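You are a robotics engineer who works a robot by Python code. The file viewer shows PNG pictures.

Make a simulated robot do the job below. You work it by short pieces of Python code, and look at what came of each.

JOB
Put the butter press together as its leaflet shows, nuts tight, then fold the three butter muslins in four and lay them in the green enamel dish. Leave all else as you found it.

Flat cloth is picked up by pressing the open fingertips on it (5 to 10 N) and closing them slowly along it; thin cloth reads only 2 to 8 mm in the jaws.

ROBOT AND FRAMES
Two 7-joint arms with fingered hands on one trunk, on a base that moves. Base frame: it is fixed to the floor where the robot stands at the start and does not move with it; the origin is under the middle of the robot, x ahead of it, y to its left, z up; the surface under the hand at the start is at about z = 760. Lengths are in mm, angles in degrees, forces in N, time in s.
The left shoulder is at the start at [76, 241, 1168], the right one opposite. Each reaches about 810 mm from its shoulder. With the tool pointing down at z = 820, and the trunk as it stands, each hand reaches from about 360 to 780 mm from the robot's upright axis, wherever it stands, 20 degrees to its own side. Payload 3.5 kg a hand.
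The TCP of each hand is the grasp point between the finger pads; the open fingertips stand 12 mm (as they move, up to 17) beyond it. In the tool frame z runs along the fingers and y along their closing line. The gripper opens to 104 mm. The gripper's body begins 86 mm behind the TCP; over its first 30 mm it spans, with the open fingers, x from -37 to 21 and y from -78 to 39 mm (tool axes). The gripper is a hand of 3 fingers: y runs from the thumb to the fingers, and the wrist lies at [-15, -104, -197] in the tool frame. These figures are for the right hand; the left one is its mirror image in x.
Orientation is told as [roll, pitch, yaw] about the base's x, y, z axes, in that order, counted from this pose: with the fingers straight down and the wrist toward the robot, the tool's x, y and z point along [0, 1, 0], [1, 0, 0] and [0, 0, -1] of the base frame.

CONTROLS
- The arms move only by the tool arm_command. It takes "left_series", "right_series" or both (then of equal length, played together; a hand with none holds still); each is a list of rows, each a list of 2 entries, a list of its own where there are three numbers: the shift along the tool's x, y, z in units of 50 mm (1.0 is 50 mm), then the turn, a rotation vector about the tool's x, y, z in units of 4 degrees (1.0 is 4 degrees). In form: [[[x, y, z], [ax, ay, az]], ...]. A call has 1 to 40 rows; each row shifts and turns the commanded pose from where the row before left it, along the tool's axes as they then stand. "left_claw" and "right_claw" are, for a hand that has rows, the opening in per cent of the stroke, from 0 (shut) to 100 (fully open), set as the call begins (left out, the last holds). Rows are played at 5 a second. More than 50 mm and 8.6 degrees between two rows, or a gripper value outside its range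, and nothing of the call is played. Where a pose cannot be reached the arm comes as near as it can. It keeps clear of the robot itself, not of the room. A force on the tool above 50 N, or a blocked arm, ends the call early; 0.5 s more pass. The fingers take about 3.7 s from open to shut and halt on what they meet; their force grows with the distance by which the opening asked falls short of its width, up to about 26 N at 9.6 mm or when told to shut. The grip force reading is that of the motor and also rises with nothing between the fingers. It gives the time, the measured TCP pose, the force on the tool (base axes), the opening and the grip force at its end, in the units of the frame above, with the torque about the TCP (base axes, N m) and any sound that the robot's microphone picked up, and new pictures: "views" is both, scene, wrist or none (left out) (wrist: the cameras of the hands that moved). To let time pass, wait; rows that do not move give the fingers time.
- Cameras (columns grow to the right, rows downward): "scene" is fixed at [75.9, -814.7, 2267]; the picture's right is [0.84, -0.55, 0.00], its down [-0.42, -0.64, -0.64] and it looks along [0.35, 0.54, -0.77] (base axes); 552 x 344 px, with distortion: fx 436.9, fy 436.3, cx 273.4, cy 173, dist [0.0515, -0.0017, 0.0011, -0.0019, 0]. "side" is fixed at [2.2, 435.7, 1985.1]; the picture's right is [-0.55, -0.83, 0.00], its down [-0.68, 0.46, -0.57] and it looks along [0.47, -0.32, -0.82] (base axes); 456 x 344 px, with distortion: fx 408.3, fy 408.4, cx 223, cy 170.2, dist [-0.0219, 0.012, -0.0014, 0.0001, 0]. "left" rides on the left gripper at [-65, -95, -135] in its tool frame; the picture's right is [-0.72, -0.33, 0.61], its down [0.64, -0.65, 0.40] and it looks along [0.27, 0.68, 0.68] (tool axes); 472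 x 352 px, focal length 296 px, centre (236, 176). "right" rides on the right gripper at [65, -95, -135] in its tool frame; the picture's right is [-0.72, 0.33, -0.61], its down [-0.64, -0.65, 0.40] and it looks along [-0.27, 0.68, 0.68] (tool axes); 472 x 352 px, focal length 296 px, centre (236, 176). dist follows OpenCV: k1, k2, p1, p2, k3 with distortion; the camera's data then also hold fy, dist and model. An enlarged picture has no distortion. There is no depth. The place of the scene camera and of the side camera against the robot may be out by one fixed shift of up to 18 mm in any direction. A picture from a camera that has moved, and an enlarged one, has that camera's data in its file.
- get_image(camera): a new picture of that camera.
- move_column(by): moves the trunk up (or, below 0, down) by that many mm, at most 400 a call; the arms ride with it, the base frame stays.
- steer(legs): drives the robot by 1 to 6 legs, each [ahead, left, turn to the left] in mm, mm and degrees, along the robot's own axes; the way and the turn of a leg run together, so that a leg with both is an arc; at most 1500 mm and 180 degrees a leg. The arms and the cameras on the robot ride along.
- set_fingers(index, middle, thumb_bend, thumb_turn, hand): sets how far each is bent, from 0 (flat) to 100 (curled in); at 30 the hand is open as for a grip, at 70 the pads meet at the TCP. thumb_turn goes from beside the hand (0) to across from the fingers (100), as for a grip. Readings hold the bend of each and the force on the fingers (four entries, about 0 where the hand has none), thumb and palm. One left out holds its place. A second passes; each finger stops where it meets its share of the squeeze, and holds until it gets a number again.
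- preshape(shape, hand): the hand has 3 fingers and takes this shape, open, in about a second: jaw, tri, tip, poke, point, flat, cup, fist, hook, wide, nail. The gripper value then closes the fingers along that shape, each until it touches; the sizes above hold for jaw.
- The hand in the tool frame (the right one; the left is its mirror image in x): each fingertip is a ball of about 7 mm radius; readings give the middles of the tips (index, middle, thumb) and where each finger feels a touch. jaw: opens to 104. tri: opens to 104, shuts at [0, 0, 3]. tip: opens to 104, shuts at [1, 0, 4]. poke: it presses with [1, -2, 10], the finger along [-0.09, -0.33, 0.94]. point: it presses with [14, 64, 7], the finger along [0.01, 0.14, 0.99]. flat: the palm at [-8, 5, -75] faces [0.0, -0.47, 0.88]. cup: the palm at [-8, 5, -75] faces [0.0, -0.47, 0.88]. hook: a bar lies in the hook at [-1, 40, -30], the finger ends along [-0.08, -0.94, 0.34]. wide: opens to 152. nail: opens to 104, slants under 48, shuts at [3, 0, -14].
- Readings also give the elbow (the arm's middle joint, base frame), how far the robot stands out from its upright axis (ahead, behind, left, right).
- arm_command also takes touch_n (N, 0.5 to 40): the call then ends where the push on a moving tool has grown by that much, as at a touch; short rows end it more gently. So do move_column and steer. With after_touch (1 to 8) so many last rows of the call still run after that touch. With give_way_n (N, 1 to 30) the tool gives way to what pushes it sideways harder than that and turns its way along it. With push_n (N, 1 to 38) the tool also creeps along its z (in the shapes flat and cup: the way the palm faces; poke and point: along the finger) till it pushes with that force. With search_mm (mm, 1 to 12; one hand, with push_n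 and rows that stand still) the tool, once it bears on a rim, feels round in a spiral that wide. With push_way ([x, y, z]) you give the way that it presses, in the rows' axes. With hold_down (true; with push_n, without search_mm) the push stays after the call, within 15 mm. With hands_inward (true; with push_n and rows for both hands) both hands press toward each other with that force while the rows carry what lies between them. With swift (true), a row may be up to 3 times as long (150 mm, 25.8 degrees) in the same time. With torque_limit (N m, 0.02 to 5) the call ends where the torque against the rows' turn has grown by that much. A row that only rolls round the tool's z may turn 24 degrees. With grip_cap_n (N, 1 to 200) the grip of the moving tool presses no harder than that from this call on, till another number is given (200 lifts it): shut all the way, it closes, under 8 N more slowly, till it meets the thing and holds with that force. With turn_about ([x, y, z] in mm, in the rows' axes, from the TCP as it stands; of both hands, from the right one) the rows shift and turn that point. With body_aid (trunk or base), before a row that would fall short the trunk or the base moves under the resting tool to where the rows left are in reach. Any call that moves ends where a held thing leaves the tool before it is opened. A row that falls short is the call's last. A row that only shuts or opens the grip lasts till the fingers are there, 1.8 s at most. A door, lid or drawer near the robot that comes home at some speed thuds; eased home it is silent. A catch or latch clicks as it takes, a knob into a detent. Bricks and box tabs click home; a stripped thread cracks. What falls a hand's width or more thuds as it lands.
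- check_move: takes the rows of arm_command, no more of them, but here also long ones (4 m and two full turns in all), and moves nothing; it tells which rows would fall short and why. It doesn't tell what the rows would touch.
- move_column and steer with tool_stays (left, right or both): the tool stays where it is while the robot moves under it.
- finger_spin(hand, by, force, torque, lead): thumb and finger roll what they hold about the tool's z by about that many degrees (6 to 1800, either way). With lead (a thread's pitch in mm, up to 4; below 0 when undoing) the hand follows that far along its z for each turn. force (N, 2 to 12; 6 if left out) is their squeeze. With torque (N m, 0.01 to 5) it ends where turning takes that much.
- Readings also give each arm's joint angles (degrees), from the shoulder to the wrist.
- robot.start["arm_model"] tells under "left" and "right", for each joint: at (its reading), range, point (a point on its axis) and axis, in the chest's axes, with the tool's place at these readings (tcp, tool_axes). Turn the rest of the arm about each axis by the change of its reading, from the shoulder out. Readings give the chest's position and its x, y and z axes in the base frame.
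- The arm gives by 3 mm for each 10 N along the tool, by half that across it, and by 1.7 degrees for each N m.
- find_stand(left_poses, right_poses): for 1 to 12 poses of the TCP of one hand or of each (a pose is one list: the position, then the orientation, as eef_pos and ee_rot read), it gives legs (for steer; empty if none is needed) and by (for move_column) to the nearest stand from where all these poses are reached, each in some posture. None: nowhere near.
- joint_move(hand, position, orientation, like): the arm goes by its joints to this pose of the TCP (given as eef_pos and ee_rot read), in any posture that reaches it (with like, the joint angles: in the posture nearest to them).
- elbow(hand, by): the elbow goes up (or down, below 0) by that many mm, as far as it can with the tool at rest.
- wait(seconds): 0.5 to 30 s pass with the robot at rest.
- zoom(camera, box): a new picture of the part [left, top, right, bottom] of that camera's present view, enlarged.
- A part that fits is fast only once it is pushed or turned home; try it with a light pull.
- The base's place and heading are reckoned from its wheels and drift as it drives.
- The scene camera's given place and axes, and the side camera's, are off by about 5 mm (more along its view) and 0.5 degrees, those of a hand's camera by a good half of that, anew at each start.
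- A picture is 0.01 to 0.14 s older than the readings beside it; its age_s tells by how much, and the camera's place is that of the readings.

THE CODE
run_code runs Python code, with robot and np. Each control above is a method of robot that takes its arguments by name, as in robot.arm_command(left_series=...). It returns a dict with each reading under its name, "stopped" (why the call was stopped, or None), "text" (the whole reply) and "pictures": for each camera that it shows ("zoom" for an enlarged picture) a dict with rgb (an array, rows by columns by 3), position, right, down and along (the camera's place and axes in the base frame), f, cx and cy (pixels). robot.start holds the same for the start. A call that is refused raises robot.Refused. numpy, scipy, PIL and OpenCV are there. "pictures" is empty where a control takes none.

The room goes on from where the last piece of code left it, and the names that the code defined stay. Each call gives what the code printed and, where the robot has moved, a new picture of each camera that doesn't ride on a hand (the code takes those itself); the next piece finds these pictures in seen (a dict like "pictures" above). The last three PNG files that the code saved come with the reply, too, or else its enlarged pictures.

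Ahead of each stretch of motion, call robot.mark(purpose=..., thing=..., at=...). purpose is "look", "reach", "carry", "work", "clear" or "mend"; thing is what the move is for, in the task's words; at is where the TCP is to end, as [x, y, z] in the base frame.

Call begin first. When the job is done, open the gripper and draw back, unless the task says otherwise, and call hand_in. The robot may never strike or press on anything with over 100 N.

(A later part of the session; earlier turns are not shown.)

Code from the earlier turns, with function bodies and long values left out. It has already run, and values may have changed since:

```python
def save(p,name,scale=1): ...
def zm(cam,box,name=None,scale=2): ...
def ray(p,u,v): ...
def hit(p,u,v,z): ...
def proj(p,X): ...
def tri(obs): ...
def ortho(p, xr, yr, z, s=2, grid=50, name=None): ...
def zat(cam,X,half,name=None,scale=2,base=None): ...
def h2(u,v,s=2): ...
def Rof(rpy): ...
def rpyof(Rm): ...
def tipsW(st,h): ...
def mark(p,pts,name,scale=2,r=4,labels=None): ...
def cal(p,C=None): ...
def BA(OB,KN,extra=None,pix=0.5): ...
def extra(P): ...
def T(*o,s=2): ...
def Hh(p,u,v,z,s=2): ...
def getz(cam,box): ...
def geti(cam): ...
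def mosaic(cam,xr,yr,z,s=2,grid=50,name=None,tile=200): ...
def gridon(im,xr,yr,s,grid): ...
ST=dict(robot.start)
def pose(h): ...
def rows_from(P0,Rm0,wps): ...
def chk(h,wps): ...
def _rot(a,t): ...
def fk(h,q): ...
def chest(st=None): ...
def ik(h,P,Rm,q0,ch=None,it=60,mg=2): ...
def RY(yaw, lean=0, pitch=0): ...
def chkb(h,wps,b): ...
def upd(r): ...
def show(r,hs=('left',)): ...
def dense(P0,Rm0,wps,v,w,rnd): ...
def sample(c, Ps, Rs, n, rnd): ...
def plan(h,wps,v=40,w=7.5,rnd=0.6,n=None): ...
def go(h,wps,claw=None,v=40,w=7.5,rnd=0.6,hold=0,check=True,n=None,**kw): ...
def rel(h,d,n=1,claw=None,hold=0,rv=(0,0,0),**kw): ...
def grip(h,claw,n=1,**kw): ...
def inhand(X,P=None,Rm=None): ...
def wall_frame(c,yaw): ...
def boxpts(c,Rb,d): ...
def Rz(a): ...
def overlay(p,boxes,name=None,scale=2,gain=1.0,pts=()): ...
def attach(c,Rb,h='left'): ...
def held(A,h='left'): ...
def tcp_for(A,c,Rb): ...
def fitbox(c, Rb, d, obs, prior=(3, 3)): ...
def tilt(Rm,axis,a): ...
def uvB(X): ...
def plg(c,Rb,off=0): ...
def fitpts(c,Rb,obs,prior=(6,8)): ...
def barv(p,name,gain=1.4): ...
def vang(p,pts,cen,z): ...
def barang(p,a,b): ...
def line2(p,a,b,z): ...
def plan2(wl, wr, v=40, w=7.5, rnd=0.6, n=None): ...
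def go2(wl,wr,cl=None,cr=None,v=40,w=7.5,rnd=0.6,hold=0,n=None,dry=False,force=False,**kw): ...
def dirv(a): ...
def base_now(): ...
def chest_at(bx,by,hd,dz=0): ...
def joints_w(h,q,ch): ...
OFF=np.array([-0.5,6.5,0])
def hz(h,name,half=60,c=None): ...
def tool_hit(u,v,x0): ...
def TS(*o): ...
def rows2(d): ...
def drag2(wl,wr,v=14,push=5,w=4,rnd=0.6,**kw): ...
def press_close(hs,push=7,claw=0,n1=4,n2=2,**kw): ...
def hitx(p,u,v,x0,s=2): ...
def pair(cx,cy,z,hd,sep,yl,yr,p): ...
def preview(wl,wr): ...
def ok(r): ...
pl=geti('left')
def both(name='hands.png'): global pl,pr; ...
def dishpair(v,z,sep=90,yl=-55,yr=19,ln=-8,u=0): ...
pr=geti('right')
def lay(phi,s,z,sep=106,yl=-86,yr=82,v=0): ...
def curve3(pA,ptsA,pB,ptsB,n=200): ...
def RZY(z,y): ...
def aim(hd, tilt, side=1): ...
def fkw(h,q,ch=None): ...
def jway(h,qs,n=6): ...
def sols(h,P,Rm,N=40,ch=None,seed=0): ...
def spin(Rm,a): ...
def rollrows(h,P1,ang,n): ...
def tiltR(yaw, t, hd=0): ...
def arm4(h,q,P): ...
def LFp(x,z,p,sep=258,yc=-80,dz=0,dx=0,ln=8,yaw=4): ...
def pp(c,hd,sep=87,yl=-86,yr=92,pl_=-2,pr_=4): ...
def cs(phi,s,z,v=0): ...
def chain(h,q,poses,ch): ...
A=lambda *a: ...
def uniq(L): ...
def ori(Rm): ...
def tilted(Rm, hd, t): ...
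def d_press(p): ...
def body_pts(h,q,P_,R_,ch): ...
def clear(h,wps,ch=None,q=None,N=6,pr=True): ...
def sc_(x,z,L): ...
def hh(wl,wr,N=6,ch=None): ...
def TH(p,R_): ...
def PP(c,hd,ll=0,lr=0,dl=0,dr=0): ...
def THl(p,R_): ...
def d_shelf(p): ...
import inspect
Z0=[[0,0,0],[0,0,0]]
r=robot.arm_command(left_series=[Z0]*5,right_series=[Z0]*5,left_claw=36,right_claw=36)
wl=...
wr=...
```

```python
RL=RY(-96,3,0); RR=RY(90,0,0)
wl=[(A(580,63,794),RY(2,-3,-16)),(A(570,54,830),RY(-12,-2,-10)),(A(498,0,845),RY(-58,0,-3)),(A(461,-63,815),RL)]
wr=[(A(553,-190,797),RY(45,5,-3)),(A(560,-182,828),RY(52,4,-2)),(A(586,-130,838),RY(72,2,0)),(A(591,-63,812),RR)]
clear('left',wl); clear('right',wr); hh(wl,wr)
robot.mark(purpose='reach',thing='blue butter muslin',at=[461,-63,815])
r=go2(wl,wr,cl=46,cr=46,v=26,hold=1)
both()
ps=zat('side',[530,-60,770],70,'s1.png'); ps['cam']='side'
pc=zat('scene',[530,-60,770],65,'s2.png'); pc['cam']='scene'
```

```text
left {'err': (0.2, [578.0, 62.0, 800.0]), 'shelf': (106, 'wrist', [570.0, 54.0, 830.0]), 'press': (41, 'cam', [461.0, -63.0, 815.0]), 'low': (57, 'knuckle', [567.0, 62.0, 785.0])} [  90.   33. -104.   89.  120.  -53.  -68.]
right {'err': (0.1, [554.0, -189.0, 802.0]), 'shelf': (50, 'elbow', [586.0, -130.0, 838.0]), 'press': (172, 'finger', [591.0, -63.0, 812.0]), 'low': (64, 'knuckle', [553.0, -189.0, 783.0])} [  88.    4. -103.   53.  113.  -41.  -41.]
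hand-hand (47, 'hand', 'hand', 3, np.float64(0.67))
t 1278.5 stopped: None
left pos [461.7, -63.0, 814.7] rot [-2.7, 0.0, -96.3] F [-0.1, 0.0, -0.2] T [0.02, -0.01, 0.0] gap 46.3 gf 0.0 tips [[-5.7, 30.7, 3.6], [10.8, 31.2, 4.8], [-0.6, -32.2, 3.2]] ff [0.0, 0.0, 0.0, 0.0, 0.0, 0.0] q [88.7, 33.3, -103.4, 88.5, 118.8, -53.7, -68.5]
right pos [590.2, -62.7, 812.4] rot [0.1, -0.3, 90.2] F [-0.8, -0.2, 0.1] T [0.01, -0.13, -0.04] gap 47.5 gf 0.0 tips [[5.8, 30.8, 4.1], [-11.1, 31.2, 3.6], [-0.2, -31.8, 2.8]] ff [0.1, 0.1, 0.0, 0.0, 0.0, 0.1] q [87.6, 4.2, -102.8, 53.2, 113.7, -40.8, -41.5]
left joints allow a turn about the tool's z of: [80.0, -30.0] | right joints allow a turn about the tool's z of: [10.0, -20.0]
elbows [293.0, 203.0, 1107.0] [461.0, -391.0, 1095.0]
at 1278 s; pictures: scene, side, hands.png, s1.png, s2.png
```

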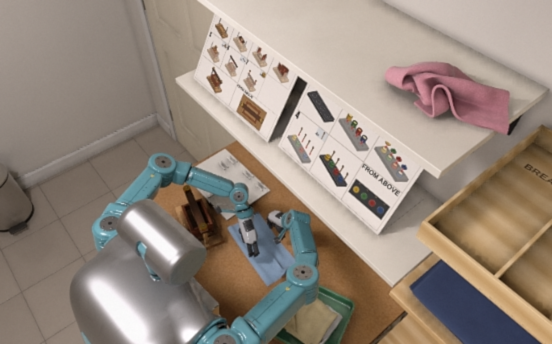

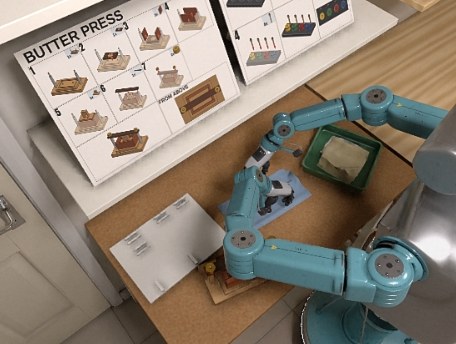

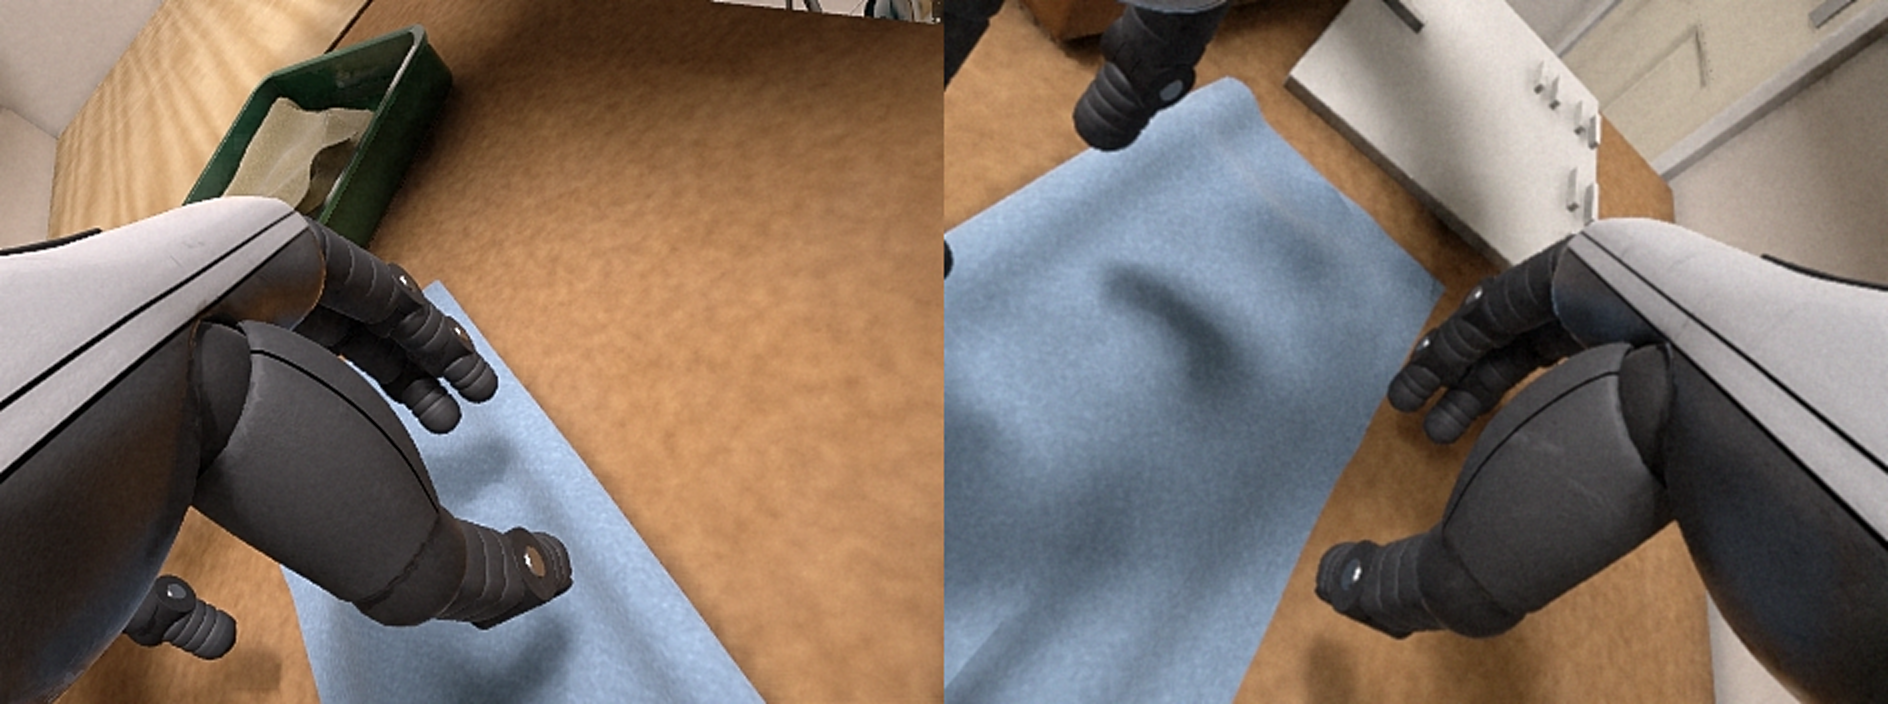

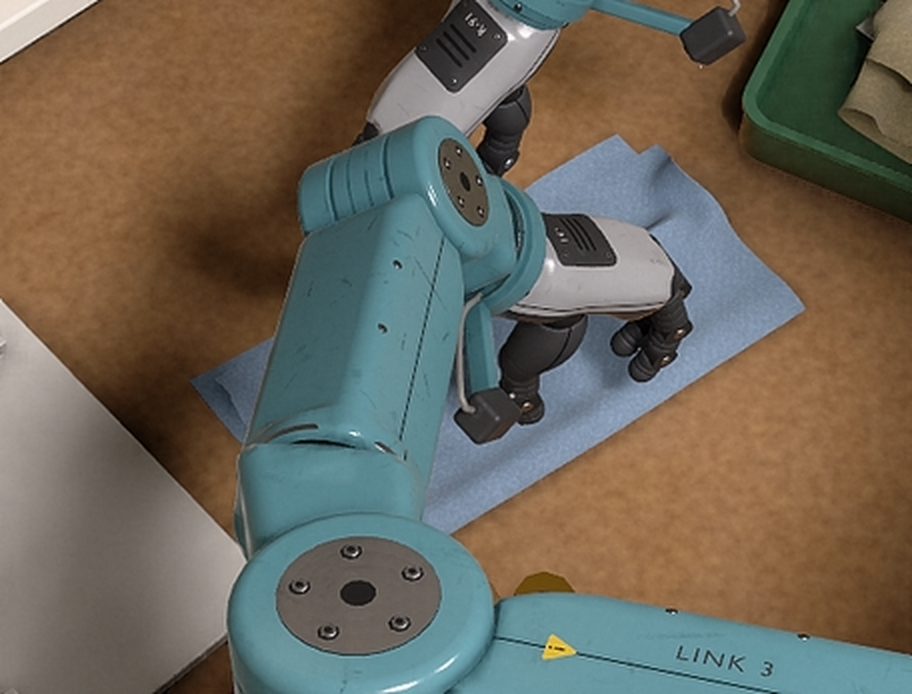

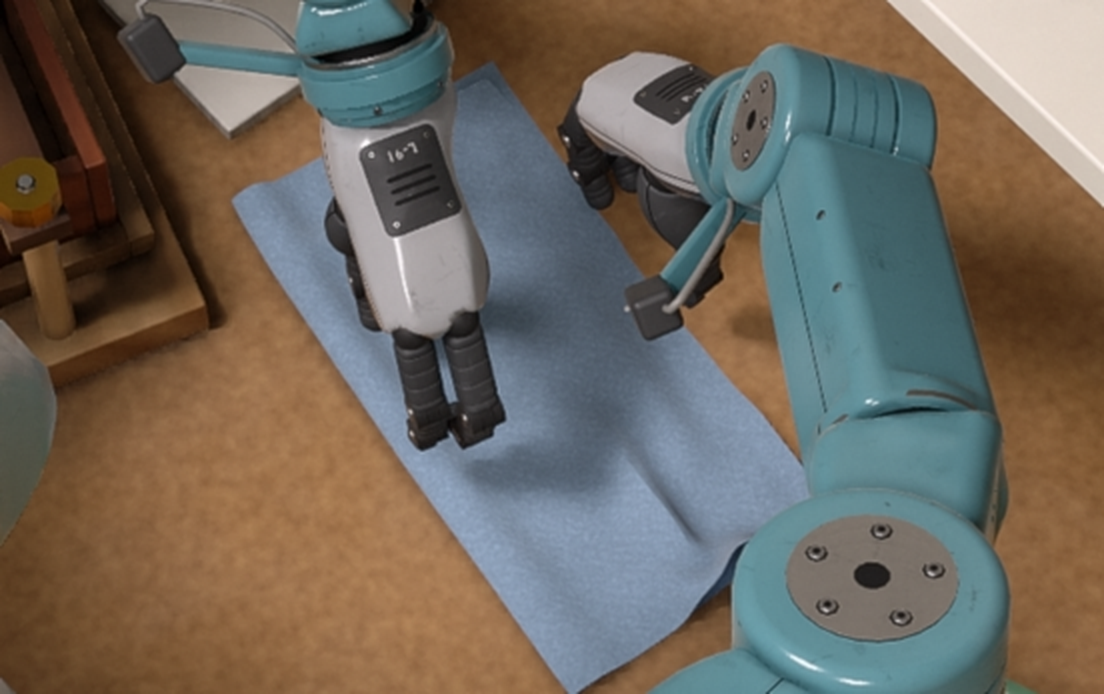

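```python
from PIL import Image, ImageOps
def enh(name,lo=2,hi=99.5):
    im=np.asarray(Image.open(name).convert('RGB')).astype(float); g=im[...,2]
    m=(im[...,2]>im[...,0]+15); a,b=np.percentile(g[m],[lo,hi]); out=np.clip((im-a*0.8)/(b-a*0.8),0,1)*255
    Image.fromarray(out.astype('uint8')).save(name)
za=zat('right',[590,-63,763],75,'z1.png'); za['cam']='right'; enh('z1.png')
zb=zat('scene',[590,-70,763],28,'z2.png'); zb['cam']='scene'; enh('z2.png')
zc=zat('left',[585,-30,763],50,'z3.png'); zc['cam']='left'; enh('z3.png')
```

```text
at 1278 s; pictures: z1.png, z2.png, z3.png
```

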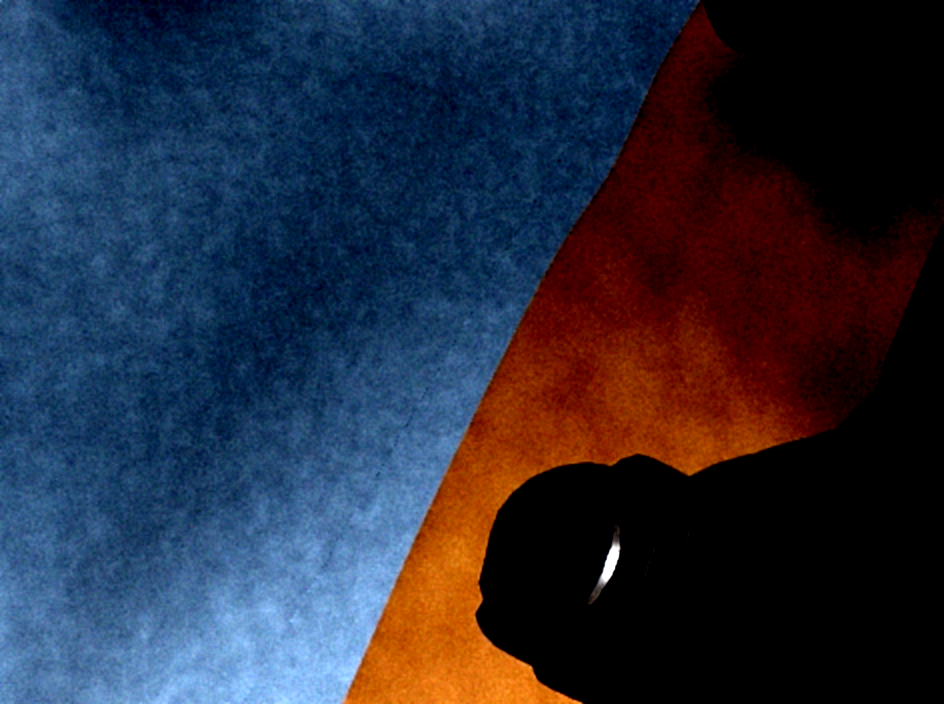

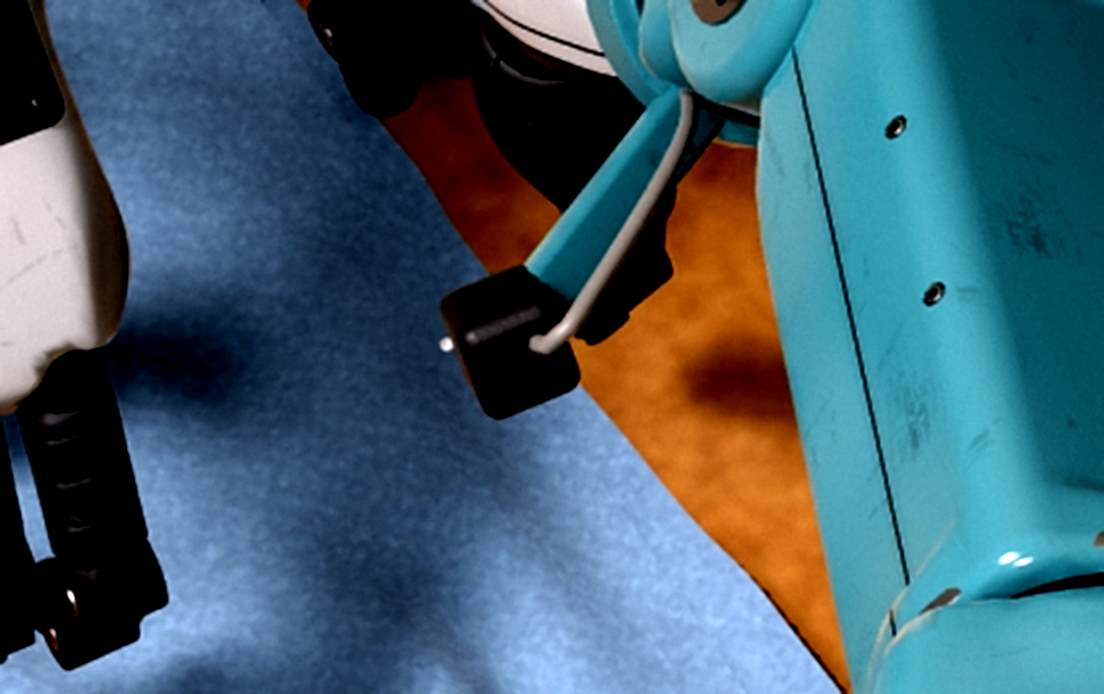

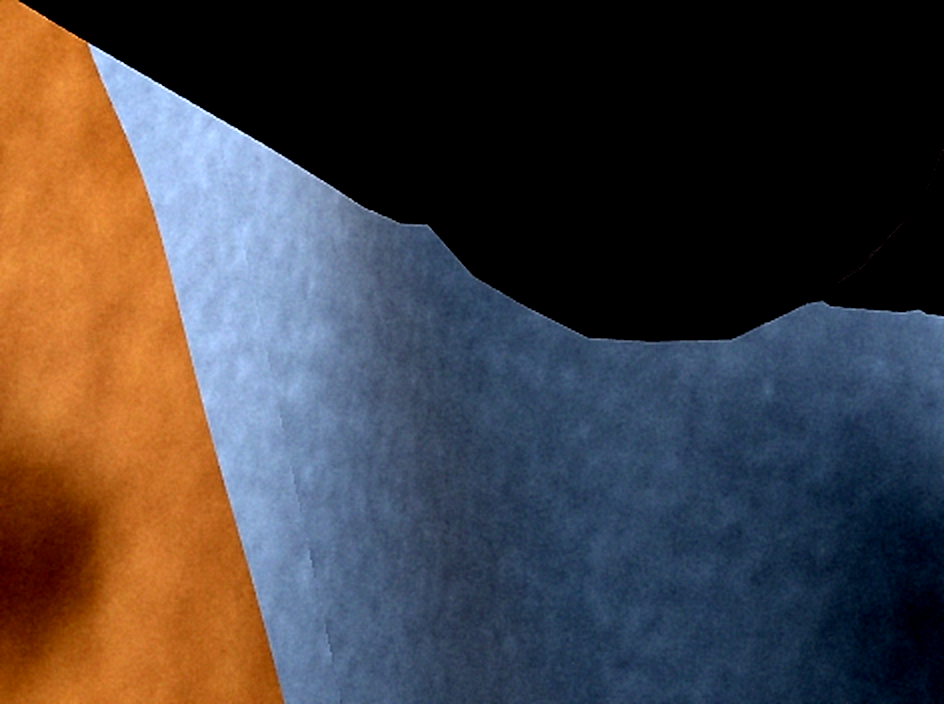

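```python
np.set_printoptions(precision=1,suppress=True)
print('R: B hem',[Hh(za,u,v,761.5) for u,v in [(700,2),(610,170),(548,270),(470,425),(400,575),(346,700)]])
print('R: T hem',[Hh(za,u,v,763.5) for u,v in [(435,370),(405,425),(378,472),(330,560)]])
print('L: B hem',[Hh(zc,u,v,761.5) for u,v in [(90,45),(150,195),(200,390),(250,570),(284,700)]])
print('L: T hem',[Hh(zc,u,v,763.5) for u,v in [(243,240),(283,420),(310,555),(330,655)]])
print('fold L cam',[Hh(pl,u,v,772) for u,v in [(440,282),(540,412),(640,540),(765,702)]])
print('fold scene',[Hh(pc,u,v,770)+OFF for u,v in [(233,200),(330,360),(420,490),(570,692)]])
print('fold side',[Hh(ps,u,v,770)+OFF for u,v in [(805,308),(650,412),(452,535)]])
print('ends: BL',Hh(ps,191,381,762)+OFF,'TL',Hh(ps,216,380,764)+OFF,Hh(pc,490,80,764)+OFF,'R',Hh(ps,617,135,764)+OFF,Hh(ps,638,154,764)+OFF,Hh(ps,657,145,780)+OFF,Hh(ps,710,193,775)+OFF,Hh(ps,740,238,765)+OFF)
print('Rcam left end',Hh(pr,1443-944,290,762),Hh(pr,1340-944,198,763),Hh(pr,1228-944,76,772))
```

```text
R: B hem [array([596.4,   1.5, 761.5]), array([596.1, -29.2, 761.5]), array([594.9, -45.8, 761.5]), array([595.2, -67.3, 761.5]), array([596.1, -85.3, 761.5]), array([597.1, -98.5, 761.5])]
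R: T hem [array([587.9, -65.5, 763.5]), array([587.9, -72.7, 763.5]), array([587.8, -78.5, 763.5]), array([587.8, -88.8, 763.5])]
L: B hem [array([ 598.2, -143.8,  761.5]), array([ 594.7, -123.6,  761.5]), array([ 593.8, -102.5,  761.5]), array([592.6, -84.7, 761.5]), array([592. , -73. , 761.5])]
L: T hem [array([ 583.1, -110.3,  763.5]), array([583.4, -92.6, 763.5]), array([584. , -80.5, 763.5]), array([584.3, -72.1, 763.5])]
fold L cam [array([ 450.2, -198.5,  772. ]), array([448.6, -98.1, 772. ]), array([447.3, -37.2, 772. ]), array([446.5,  12.6, 772. ])]
fold scene [array([453.6,  78.2, 770. ]), array([448.2, -20.2, 770. ]), array([448.1, -98.4, 770. ]), array([ 451.6, -215.1,  770. ])]
fold side [array([ 451.2, -211.1,  770. ]), array([ 447.6, -103.1,  770. ]), array([447.8,  24. , 770. ])]
ends: BL [598.9  82.4 762. ] TL [591.2  71.7 764. ] [592.1  72.7 764. ] R [ 597.7 -201.1  764. ] [ 581.1 -202.8  764. ] [ 572.5 -206.7  780. ] [ 534.  -213.4  775. ] [ 506.5 -213.6  765. ]
Rcam left end [597.5  81.7 762. ] [527.5  77.3 763. ] [456.9  74.5 772. ]
at 1278 s; pictures: none, as the robot has not moved
```

```python
robot.mark(purpose='reach',thing='blue butter muslin',at=[461,-62,774])
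wl=[(A(471,-62,793),RL),(A(471,-62,781),RL),(A(466,-62,777),RL),(A(460,-62,774),RL)]
wr=[(A(591,-59,798),RR),(A(591,-57,790),RR),(A(591,-57,786),RR),(A(591,-57,784),RR)]
r=go2(wl,wr,v=7,hold=2)
both()
za=zat('right',[588,-57,763],75,'z1.png'); za['cam']='right'; enh('z1.png',2,99)
```

```text
t 1281.3 stopped: None
left pos [459.5, -62.4, 773.8] rot [-2.8, -0.1, -95.6] F [0.9, 0.0, -0.1] T [0.01, 0.06, -0.02] gap 47.9 gf 0.1 tips [[-5.7, 30.7, 3.6], [10.8, 31.2, 4.8], [0.4, -32.0, 2.9]] ff [0.0, 0.1, 0.1, 0.0, 0.1, 0.0] q [84.5, 31.7, -104.8, 84.6, 118.4, -50.7, -72.0]
right pos [590.8, -57.9, 783.6] rot [-0.1, 0.0, 89.9] F [0.8, 0.4, 1.0] T [-0.12, 0.1, 0.09] gap 47.5 gf 0.0 tips [[5.8, 30.8, 4.1], [-11.1, 31.2, 3.6], [-0.2, -31.8, 2.8]] ff [0.0, 0.0, 0.0, 0.0, 0.0, 0.0] q [83.7, 1.2, -101.7, 46.9, 113.2, -40.4, -45.1]
left_mean force: [0.94, 0.03, 0.33] | right_mean force: [0.98, 0.2, 0.75] | left joints allow a turn about the tool's z of: [80.0, -30.0] | right joints allow a turn about the tool's z of: [10.0, -10.0]
elbows [293.0, 196.0, 1085.0] [452.0, -377.0, 1075.0]
at 1281 s; pictures: scene, side, hands.png, z1.png
```

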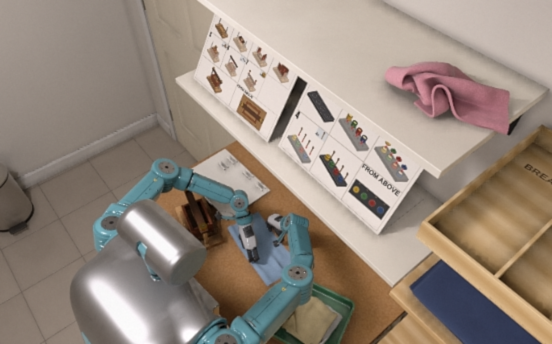

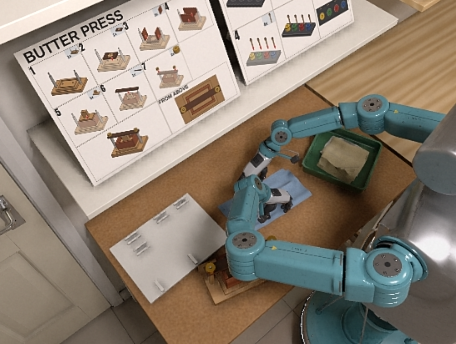

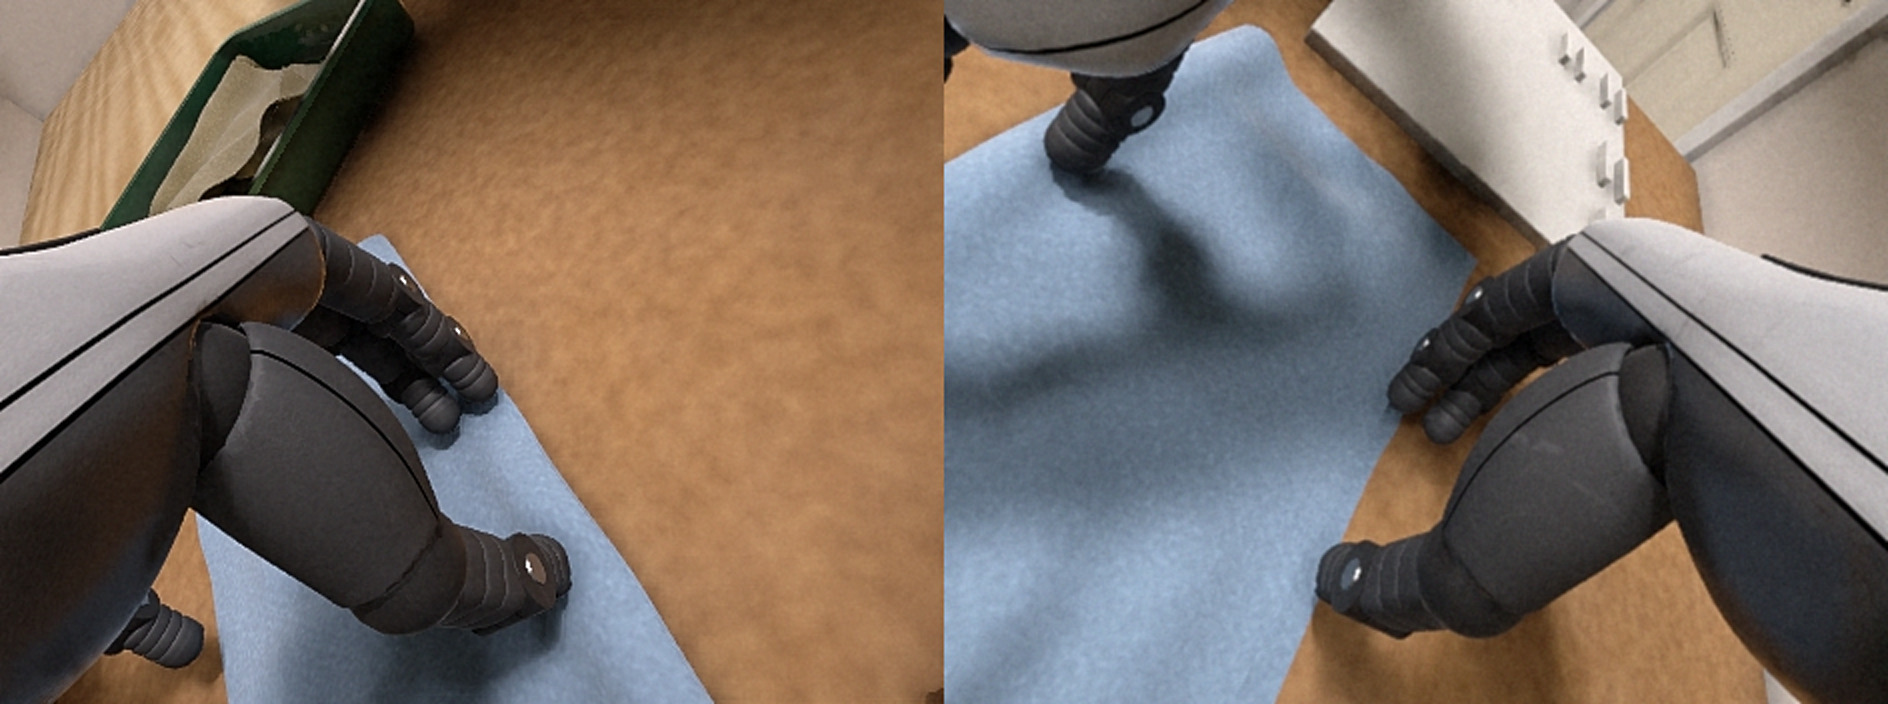

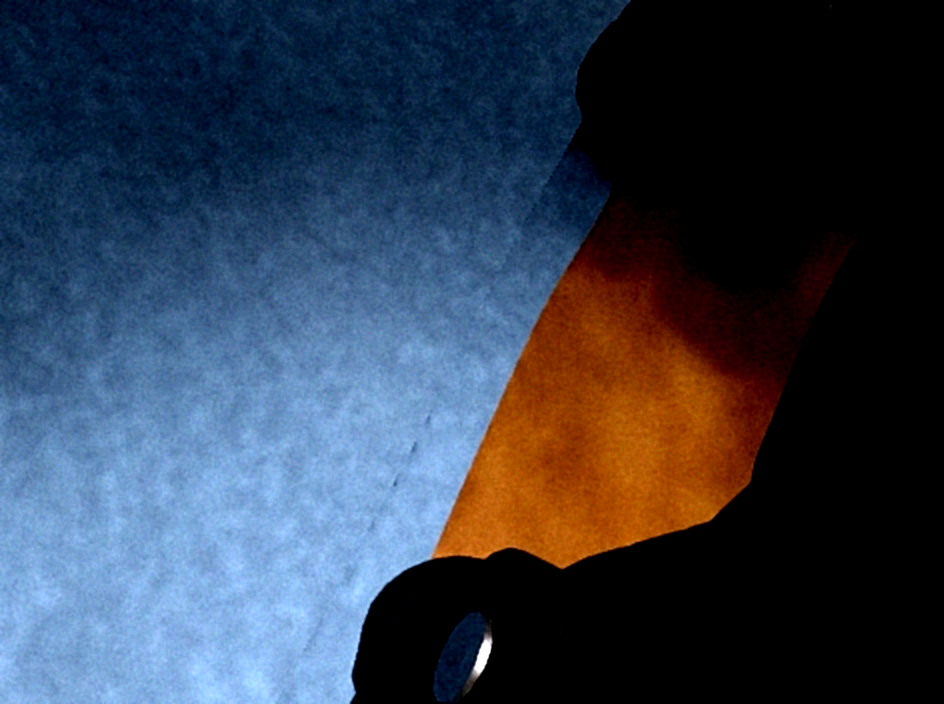

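```python
print('R: B hem',[Hh(za,u,v,761.5) for u,v in [(610,195),(548,300),(490,425),(433,558)]])
print('R: T hem',[Hh(za,u,v,763.5) for u,v in [(575,135),(530,210),(428,420),(395,483),(372,528),(305,650)]])
print('fold L cam',[Hh(pl,u,v,767) for u,v in [(383,236),(500,388),(560,473),(640,585),(715,702)]])
print('fold R cam',[Hh(pr,u-944,v,767) for u,v in [(946,163),(1000,137),(1045,118),(1200,42),(1247,25)]])
for h,p in (('left',pl),('right',pr)):
    P_,R_=pose(h); print(h,[P_+R_@np.array(t) for t in ([[-5.7, 30.7, 3.6], [10.8, 31.2, 4.8], [0.4, -32.0, 2.9]] if h=='left' else [[5.8, 30.8, 4.1], [-11.1, 31.2, 3.6], [-0.2, -31.8, 2.8]])])
ps=zat('side',[530,-60,770],70,'s1.png'); ps['cam']='side'
pc=zat('scene',[530,-60,770],65,'s2.png'); pc['cam']='scene'
```

```text
R: B hem [array([596.4, -26.2, 761.5]), array([595. , -42.8, 761.5]), array([595.1, -59.2, 761.5]), array([595.6, -74.4, 761.5])]
R: T hem [array([588.4, -24.4, 763.5]), array([587.6, -36.5, 763.5]), array([587.9, -64.1, 763.5]), array([587.8, -71.5, 763.5]), array([587.8, -76.6, 763.5]), array([587.2, -89.6, 763.5])]
fold L cam [array([ 451.7, -206.4,  767. ]), array([446.1, -88.5, 767. ]), array([445.5, -50.4, 767. ]), array([444.7, -13.9, 767. ]), array([445.6,  12.9, 767. ])]
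fold R cam [array([450.6, -57.8, 767. ]), array([450.9, -41.2, 767. ]), array([451.7, -26. , 767. ]), array([452.6,  50.9, 767. ]), array([455.1,  81.4, 767. ])]
left [array([450.7, -92.4, 770.5]), array([467. , -94.5, 768.5]), array([462.9, -30.6, 770.8])]
right [array([585.1, -27.1, 779.5]), array([602. , -26.7, 780. ]), array([590.9, -89.7, 780.8])]
at 1281 s; pictures: s1.png, s2.png
```

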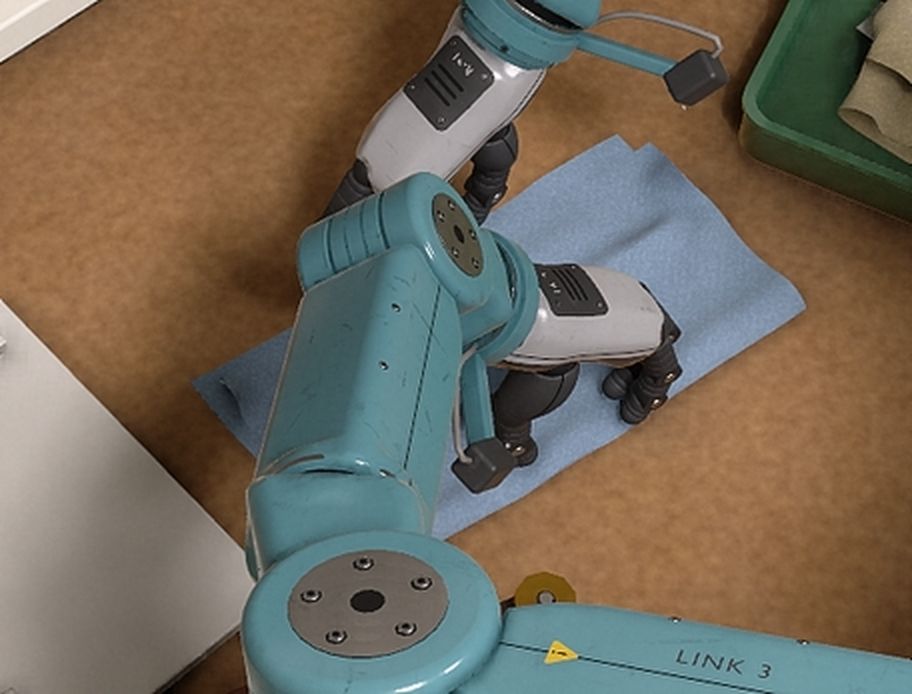

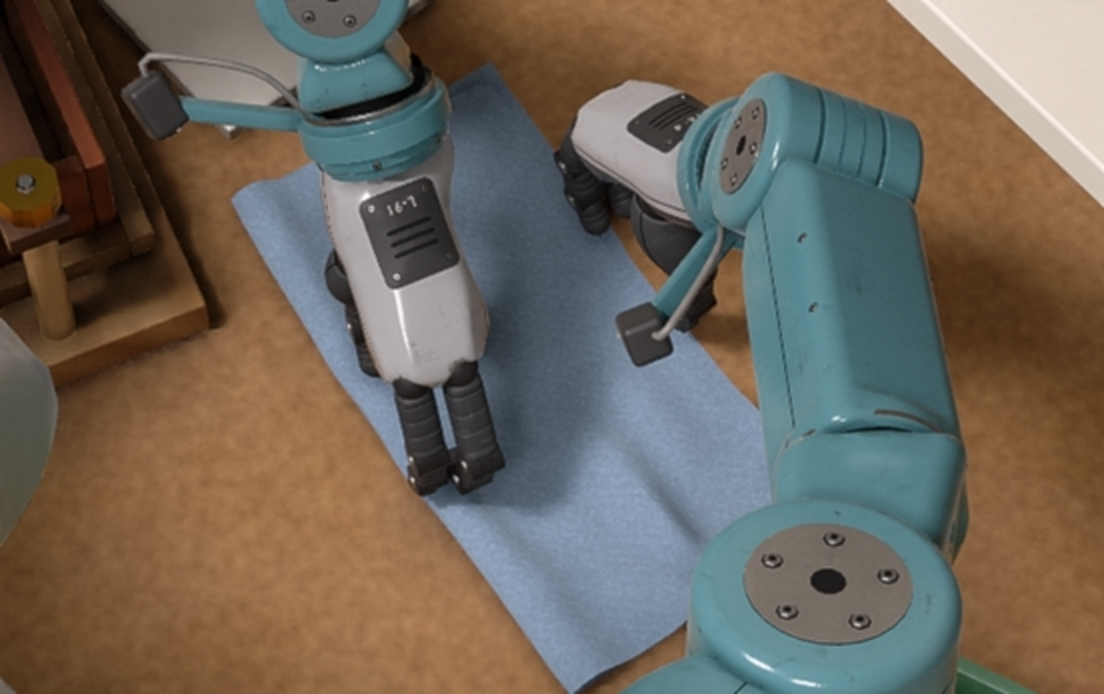

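```python
import cv2
def overlay(p,name,pts,rad=7,s=2,gam=0.55):
    im=np.asarray(Image.open(name).convert('RGB')).astype(float)
    im=(255*(im/255)**gam).astype('uint8').copy()
    for X in pts:
        d=np.array(X)-np.array(p['position']); zc_=d@np.array(p['along'])
        u=(p['cx']+p['f']*(d@np.array(p['right']))/zc_)*s; v=(p['cy']+p['f']*(d@np.array(p['down']))/zc_)*s
        cv2.circle(im,(int(round(u)),int(round(v))),int(round(s*p['f']*rad/zc_)),(255,0,0),1); cv2.circle(im,(int(round(u)),int(round(v))),2,(255,0,0),-1)
    Image.fromarray(im).save(name)
P_,R_=pose('right'); tipsR=[P_+R_@np.array(t) for t in [[5.8, 30.8, 4.1], [-11.1, 31.2, 3.6], [-0.2, -31.8, 2.8]]]
za=zat('right',P_+A(0,-3,-4),68,'z1.png'); za['cam']='right'; overlay(za,'z1.png',tipsR)
for yw,ln,pt in [(100,9,2),(100,-9,2),(98,-8,2)]:
    R_=RY(yw,ln,pt); P_=A(588,-57,770)
    print(yw,ln,[P_+R_@np.array(t) for t in [[5.8, 30.8, 4.1], [-11.1, 31.2, 3.6], [-0.2, -31.8, 2.8]]])
    clear('right',[(P_,R_)])
```

```text
100 9 [array([577.5, -27.5, 766.1]), array([593.7, -24.2, 769.3]), array([594.3, -88.1, 766.2])]
right {'err': (0.1, [590.0, -58.0, 781.0]), 'shelf': (123, 'elbow', [590.0, -58.0, 781.0]), 'press': (151, 'knuckle', [588.0, -57.0, 770.0]), 'low': (55, 'knuckle', [588.0, -57.0, 770.0])} [  81.    4. -101.   52.  110.  -36.  -57.]
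100 -9 [array([576.5, -27.6, 767.9]), array([593. , -24.3, 765.8]), array([593.1, -88.3, 766.1])]
right {'err': (19.8, [588.0, -57.0, 770.0]), 'shelf': (129, 'elbow', [590.0, -58.0, 781.0]), 'press': (160, 'finger', [588.0, -57.0, 770.0]), 'low': (54, 'knuckle', [588.0, -57.0, 770.0])} [ 77. -16. -83.   5. 118. -66. -78.]
98 -8 [array([577.6, -27.2, 767.8]), array([594.2, -24.5, 766. ]), array([592.1, -88.4, 766.1])]
right {'err': (13.3, [588.0, -57.0, 770.0]), 'shelf': (128, 'elbow', [590.0, -58.0, 781.0]), 'press': (160, 'finger', [588.0, -57.0, 770.0]), 'low': (54, 'knuckle', [588.0, -57.0, 770.0])} [ 78. -17. -85.   4. 120. -64. -78.]
at 1281 s; pictures: z1.png
```

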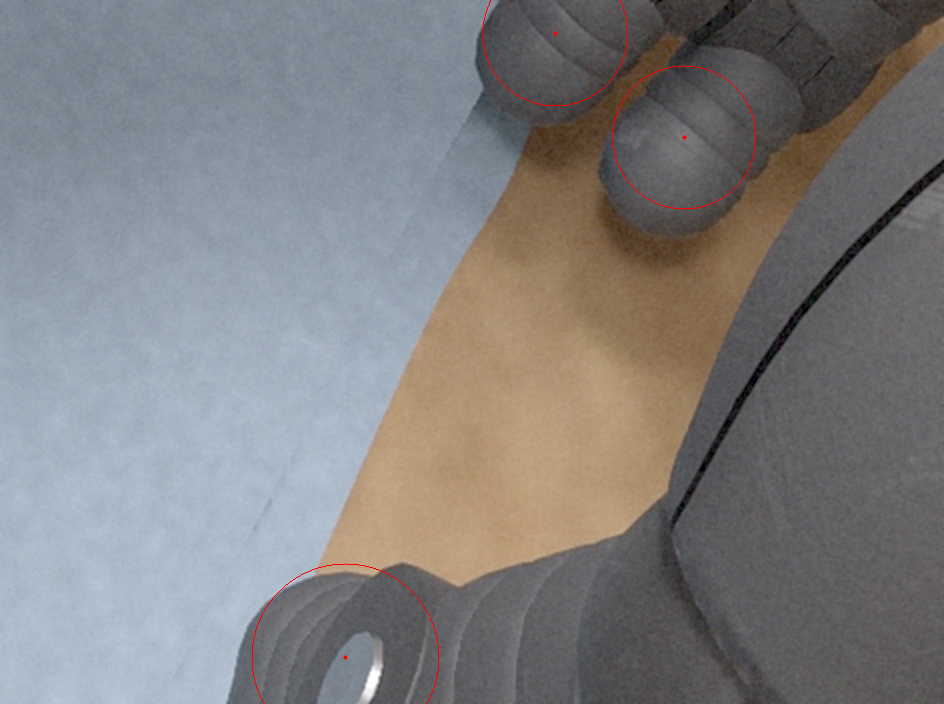

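```python
RR2=RY(100,-9,2)
rows=plan('right',[(A(588,-57,770),RR2)]) if False else None
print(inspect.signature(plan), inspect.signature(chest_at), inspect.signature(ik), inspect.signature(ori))
print(chest(), base_now())
print({k:v for k,v in ST.items() if 'out' in k or 'column' in k or 'trunk' in k or 'base' in k})
print(robot.find_stand(left_poses=[list(A(460,-62,770))+list(ori(RL))],right_poses=[list(A(588,-57,768))+list(ori(RR2))])['text'])
```

```text
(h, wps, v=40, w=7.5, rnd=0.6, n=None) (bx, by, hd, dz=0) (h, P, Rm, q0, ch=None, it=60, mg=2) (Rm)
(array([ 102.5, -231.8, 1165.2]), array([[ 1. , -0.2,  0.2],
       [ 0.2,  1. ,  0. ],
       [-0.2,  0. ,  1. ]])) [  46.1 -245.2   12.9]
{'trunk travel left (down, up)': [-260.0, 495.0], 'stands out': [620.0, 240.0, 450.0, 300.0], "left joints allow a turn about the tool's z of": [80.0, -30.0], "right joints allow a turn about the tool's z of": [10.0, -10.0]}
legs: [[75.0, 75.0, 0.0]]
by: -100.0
at 1281 s; pictures: scene, side
```

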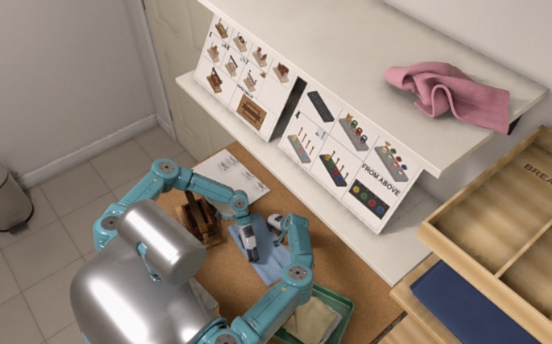

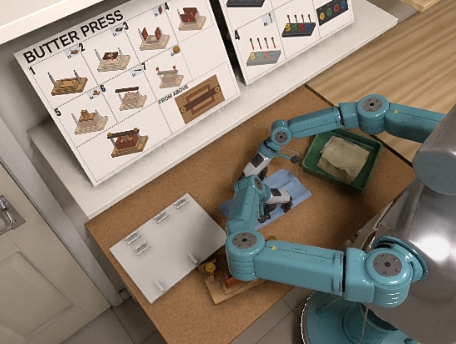

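```python
b=base_now()
for dz in (0,-40,-60,-80):
  for (yw,ln) in [(100,-8),(100,-4)]:
    ch=chest_at(b[0],b[1],b[2],dz)
    print('dz',dz,yw,ln,end=' '); clear('right',[(A(588,-57,768),RY(yw,ln,2))],ch=ch)
  print('   ',end=' '); clear('left',[(A(460,-62,768),RL),(A(470,-62,920),RL)],ch=ch)
```

```text
dz 0 100 -8 right {'err': (17.8, [588.0, -57.0, 768.0]), 'shelf': (129, 'elbow', [590.0, -58.0, 781.0]), 'press': (159, 'finger', [588.0, -57.0, 768.0]), 'low': (52, 'knuckle', [588.0, -57.0, 768.0])} [ 77. -17. -82.   4. 118. -65. -79.]
dz 0 100 -4 right {'err': (1.5, [588.0, -57.0, 768.0]), 'shelf': (128, 'elbow', [590.0, -58.0, 781.0]), 'press': (157, 'finger', [588.0, -57.0, 768.0]), 'low': (53, 'knuckle', [588.0, -57.0, 768.0])} [ 78. -14. -90.  11. 123. -59. -78.]
    left {'err': (0.0, [470.0, -62.0, 920.0]), 'shelf': (35, 'wrist', [470.0, -62.0, 920.0]), 'press': (18, 'cam', [460.0, -62.0, 773.0]), 'low': (52, 'knuckle', [460.0, -62.0, 768.0])} [ 100.   35. -100.   93.  124.  -62.  -61.]
dz -40 100 -8 right {'err': (1.4, [588.0, -57.0, 768.0]), 'shelf': (134, 'elbow', [590.0, -58.0, 781.0]), 'press': (159, 'finger', [588.0, -57.0, 768.0]), 'low': (52, 'knuckle', [588.0, -57.0, 768.0])} [ 82. -14. -90.  11. 124. -66. -73.]
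dz -40 100 -4 right {'err': (0.1, [588.0, -57.0, 768.0]), 'shelf': (132, 'elbow', [590.0, -58.0, 781.0]), 'press': (157, 'finger', [588.0, -57.0, 768.0]), 'low': (53, 'knuckle', [588.0, -57.0, 768.0])} [ 83.  -4. -93.  32. 121. -56. -65.]
    left {'err': (0.0, [470.0, -62.0, 920.0]), 'shelf': (35, 'wrist', [470.0, -62.0, 920.0]), 'press': (18, 'cam', [460.0, -62.0, 773.0]), 'low': (52, 'knuckle', [460.0, -62.0, 768.0])} [104.  36. -98.  94. 127. -65. -59.]
dz -60 100 -8 right {'err': (0.2, [590.0, -58.0, 781.0]), 'shelf': (138, 'elbow', [590.0, -58.0, 781.0]), 'press': (159, 'finger', [588.0, -57.0, 768.0]), 'low': (52, 'knuckle', [588.0, -57.0, 768.0])} [ 84.  -9. -92.  22. 124. -64. -67.]
dz -60 100 -4 right {'err': (0.0, [588.0, -57.0, 768.0]), 'shelf': (136, 'elbow', [590.0, -58.0, 781.0]), 'press': (157, 'finger', [588.0, -57.0, 768.0]), 'low': (53, 'knuckle', [588.0, -57.0, 768.0])} [ 85.  -2. -94.  37. 121. -56. -61.]
    left {'err': (0.1, [460.0, -62.0, 773.0]), 'shelf': (35, 'wrist', [470.0, -62.0, 920.0]), 'press': (18, 'cam', [460.0, -62.0, 773.0]), 'low': (52, 'knuckle', [460.0, -62.0, 768.0])} [106.  36. -97.  94. 128. -67. -58.]
dz -80 100 -8 right {'err': (0.1, [588.0, -57.0, 768.0]), 'shelf': (143, 'elbow', [590.0, -58.0, 781.0]), 'press': (159, 'finger', [588.0, -57.0, 768.0]), 'low': (52, 'knuckle', [588.0, -57.0, 768.0])} [ 87.  -5. -92.  29. 124. -63. -63.]
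dz -80 100 -4 right {'err': (0.0, [588.0, -57.0, 768.0]), 'shelf': (141, 'elbow', [590.0, -58.0, 781.0]), 'press': (157, 'finger', [588.0, -57.0, 768.0]), 'low': (53, 'knuckle', [588.0, -57.0, 768.0])} [ 88.  -0. -94.  41. 121. -56. -58.]
    left {'err': (0.0, [470.0, -62.0, 920.0]), 'shelf': (35, 'wrist', [470.0, -62.0, 920.0]), 'press': (18, 'cam', [460.0, -62.0, 773.0]), 'low': (52, 'knuckle', [460.0, -62.0, 768.0])} [108.  36. -96.  93. 129. -69. -57.]
at 1281 s; pictures: none, as the robot has not moved
```

```python
robot.mark(purpose='reach',thing='blue butter muslin',at=[588,-57,777])
r=robot.move_column(by=-80,tool_stays='both'); upd(r); show(r)
RR2=RY(100,-7,2)
clear('right',[(A(587.5,-57,778),RR2)])
print(chest())
```

```text
t 1283.2 stopped: None
left pos [459.4, -62.1, 774.5] rot [-2.7, 0.0, -95.7] F [-0.1, -0.6, -0.6] T [0.06, -0.03, 0.0] gap 47.3 gf 0.2 tips [[-5.7, 30.7, 3.6], [10.8, 31.2, 4.8], [-0.9, -32.3, 2.9]] ff [0.0, 0.0, 0.0, 0.1, 0.0, 0.0] q [98.8, 38.5, -103.9, 101.1, 116.7, -52.5, -59.3]

right {'err': (0.0, [588.0, -57.0, 778.0]), 'shelf': (115, 'elbow', [590.0, -58.0, 783.0]), 'press': (159, 'finger', [588.0, -57.0, 778.0]), 'low': (62, 'knuckle', [588.0, -57.0, 778.0])} [ 94.   5. -97.  53. 121. -54. -50.]
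(array([ 130.8, -225.4, 1086.1]), array([[ 0.9, -0.2,  0.2],
       [ 0.2,  1. ,  0.1],
       [-0.2,  0. ,  1. ]]))
at 1283 s; pictures: scene, side
```

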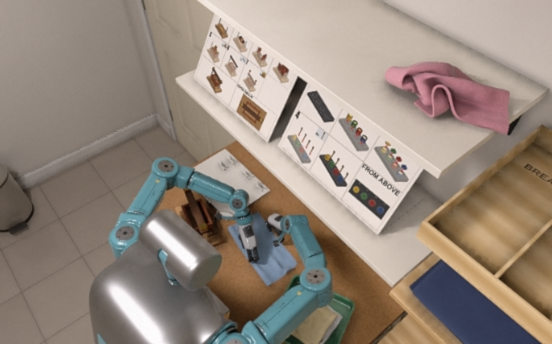

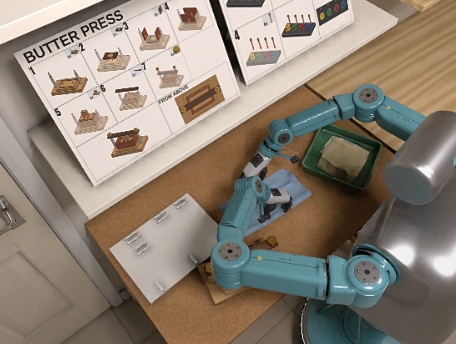

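```python
r=go('right',[(A(587.5,-57,777),RR2)],v=6,w=4,hold=2)
both()
P_,R_=pose('right'); tipsR=[P_+R_@np.array(t) for t in [[5.8, 30.8, 4.1], [-11.1, 31.2, 3.6], [-0.2, -31.8, 2.8]]]
print(tipsR)
za=zat('right',P_+A(0,-3,-6),85,'z1.png'); za['cam']='right'; overlay(za,'z1.png',[A(t[0],t[1],761.5) for t in tipsR],rad=1.5,gam=0.8)
```

```text
t 1285.0 stopped: None
right pos [588.0, -56.8, 776.3] rot [7.1, -2.1, 99.7] F [-0.4, -0.4, 0.2] T [0.04, -0.06, -0.03] gap 47.5 gf 0.0 tips [[5.8, 30.8, 4.1], [-11.1, 31.2, 3.6], [-0.2, -31.8, 2.8]] ff [0.0, 0.0, 0.0, 0.1, 0.0, 0.0] q [93.8, 4.7, -95.9, 53.0, 120.6, -54.4, -50.1]
left_mean force: [-0.17, -0.7, -0.64] | right_mean force: [-0.17, -0.34, 0.2] | right joints allow a turn about the tool's z of: [30.0, -20.0]
[array([576.6, -27.4, 774.1]), array([593.1, -24.1, 772.5]), array([593.2, -88. , 772.3])]
at 1285 s; pictures: scene, side, hands.png, z1.png
```

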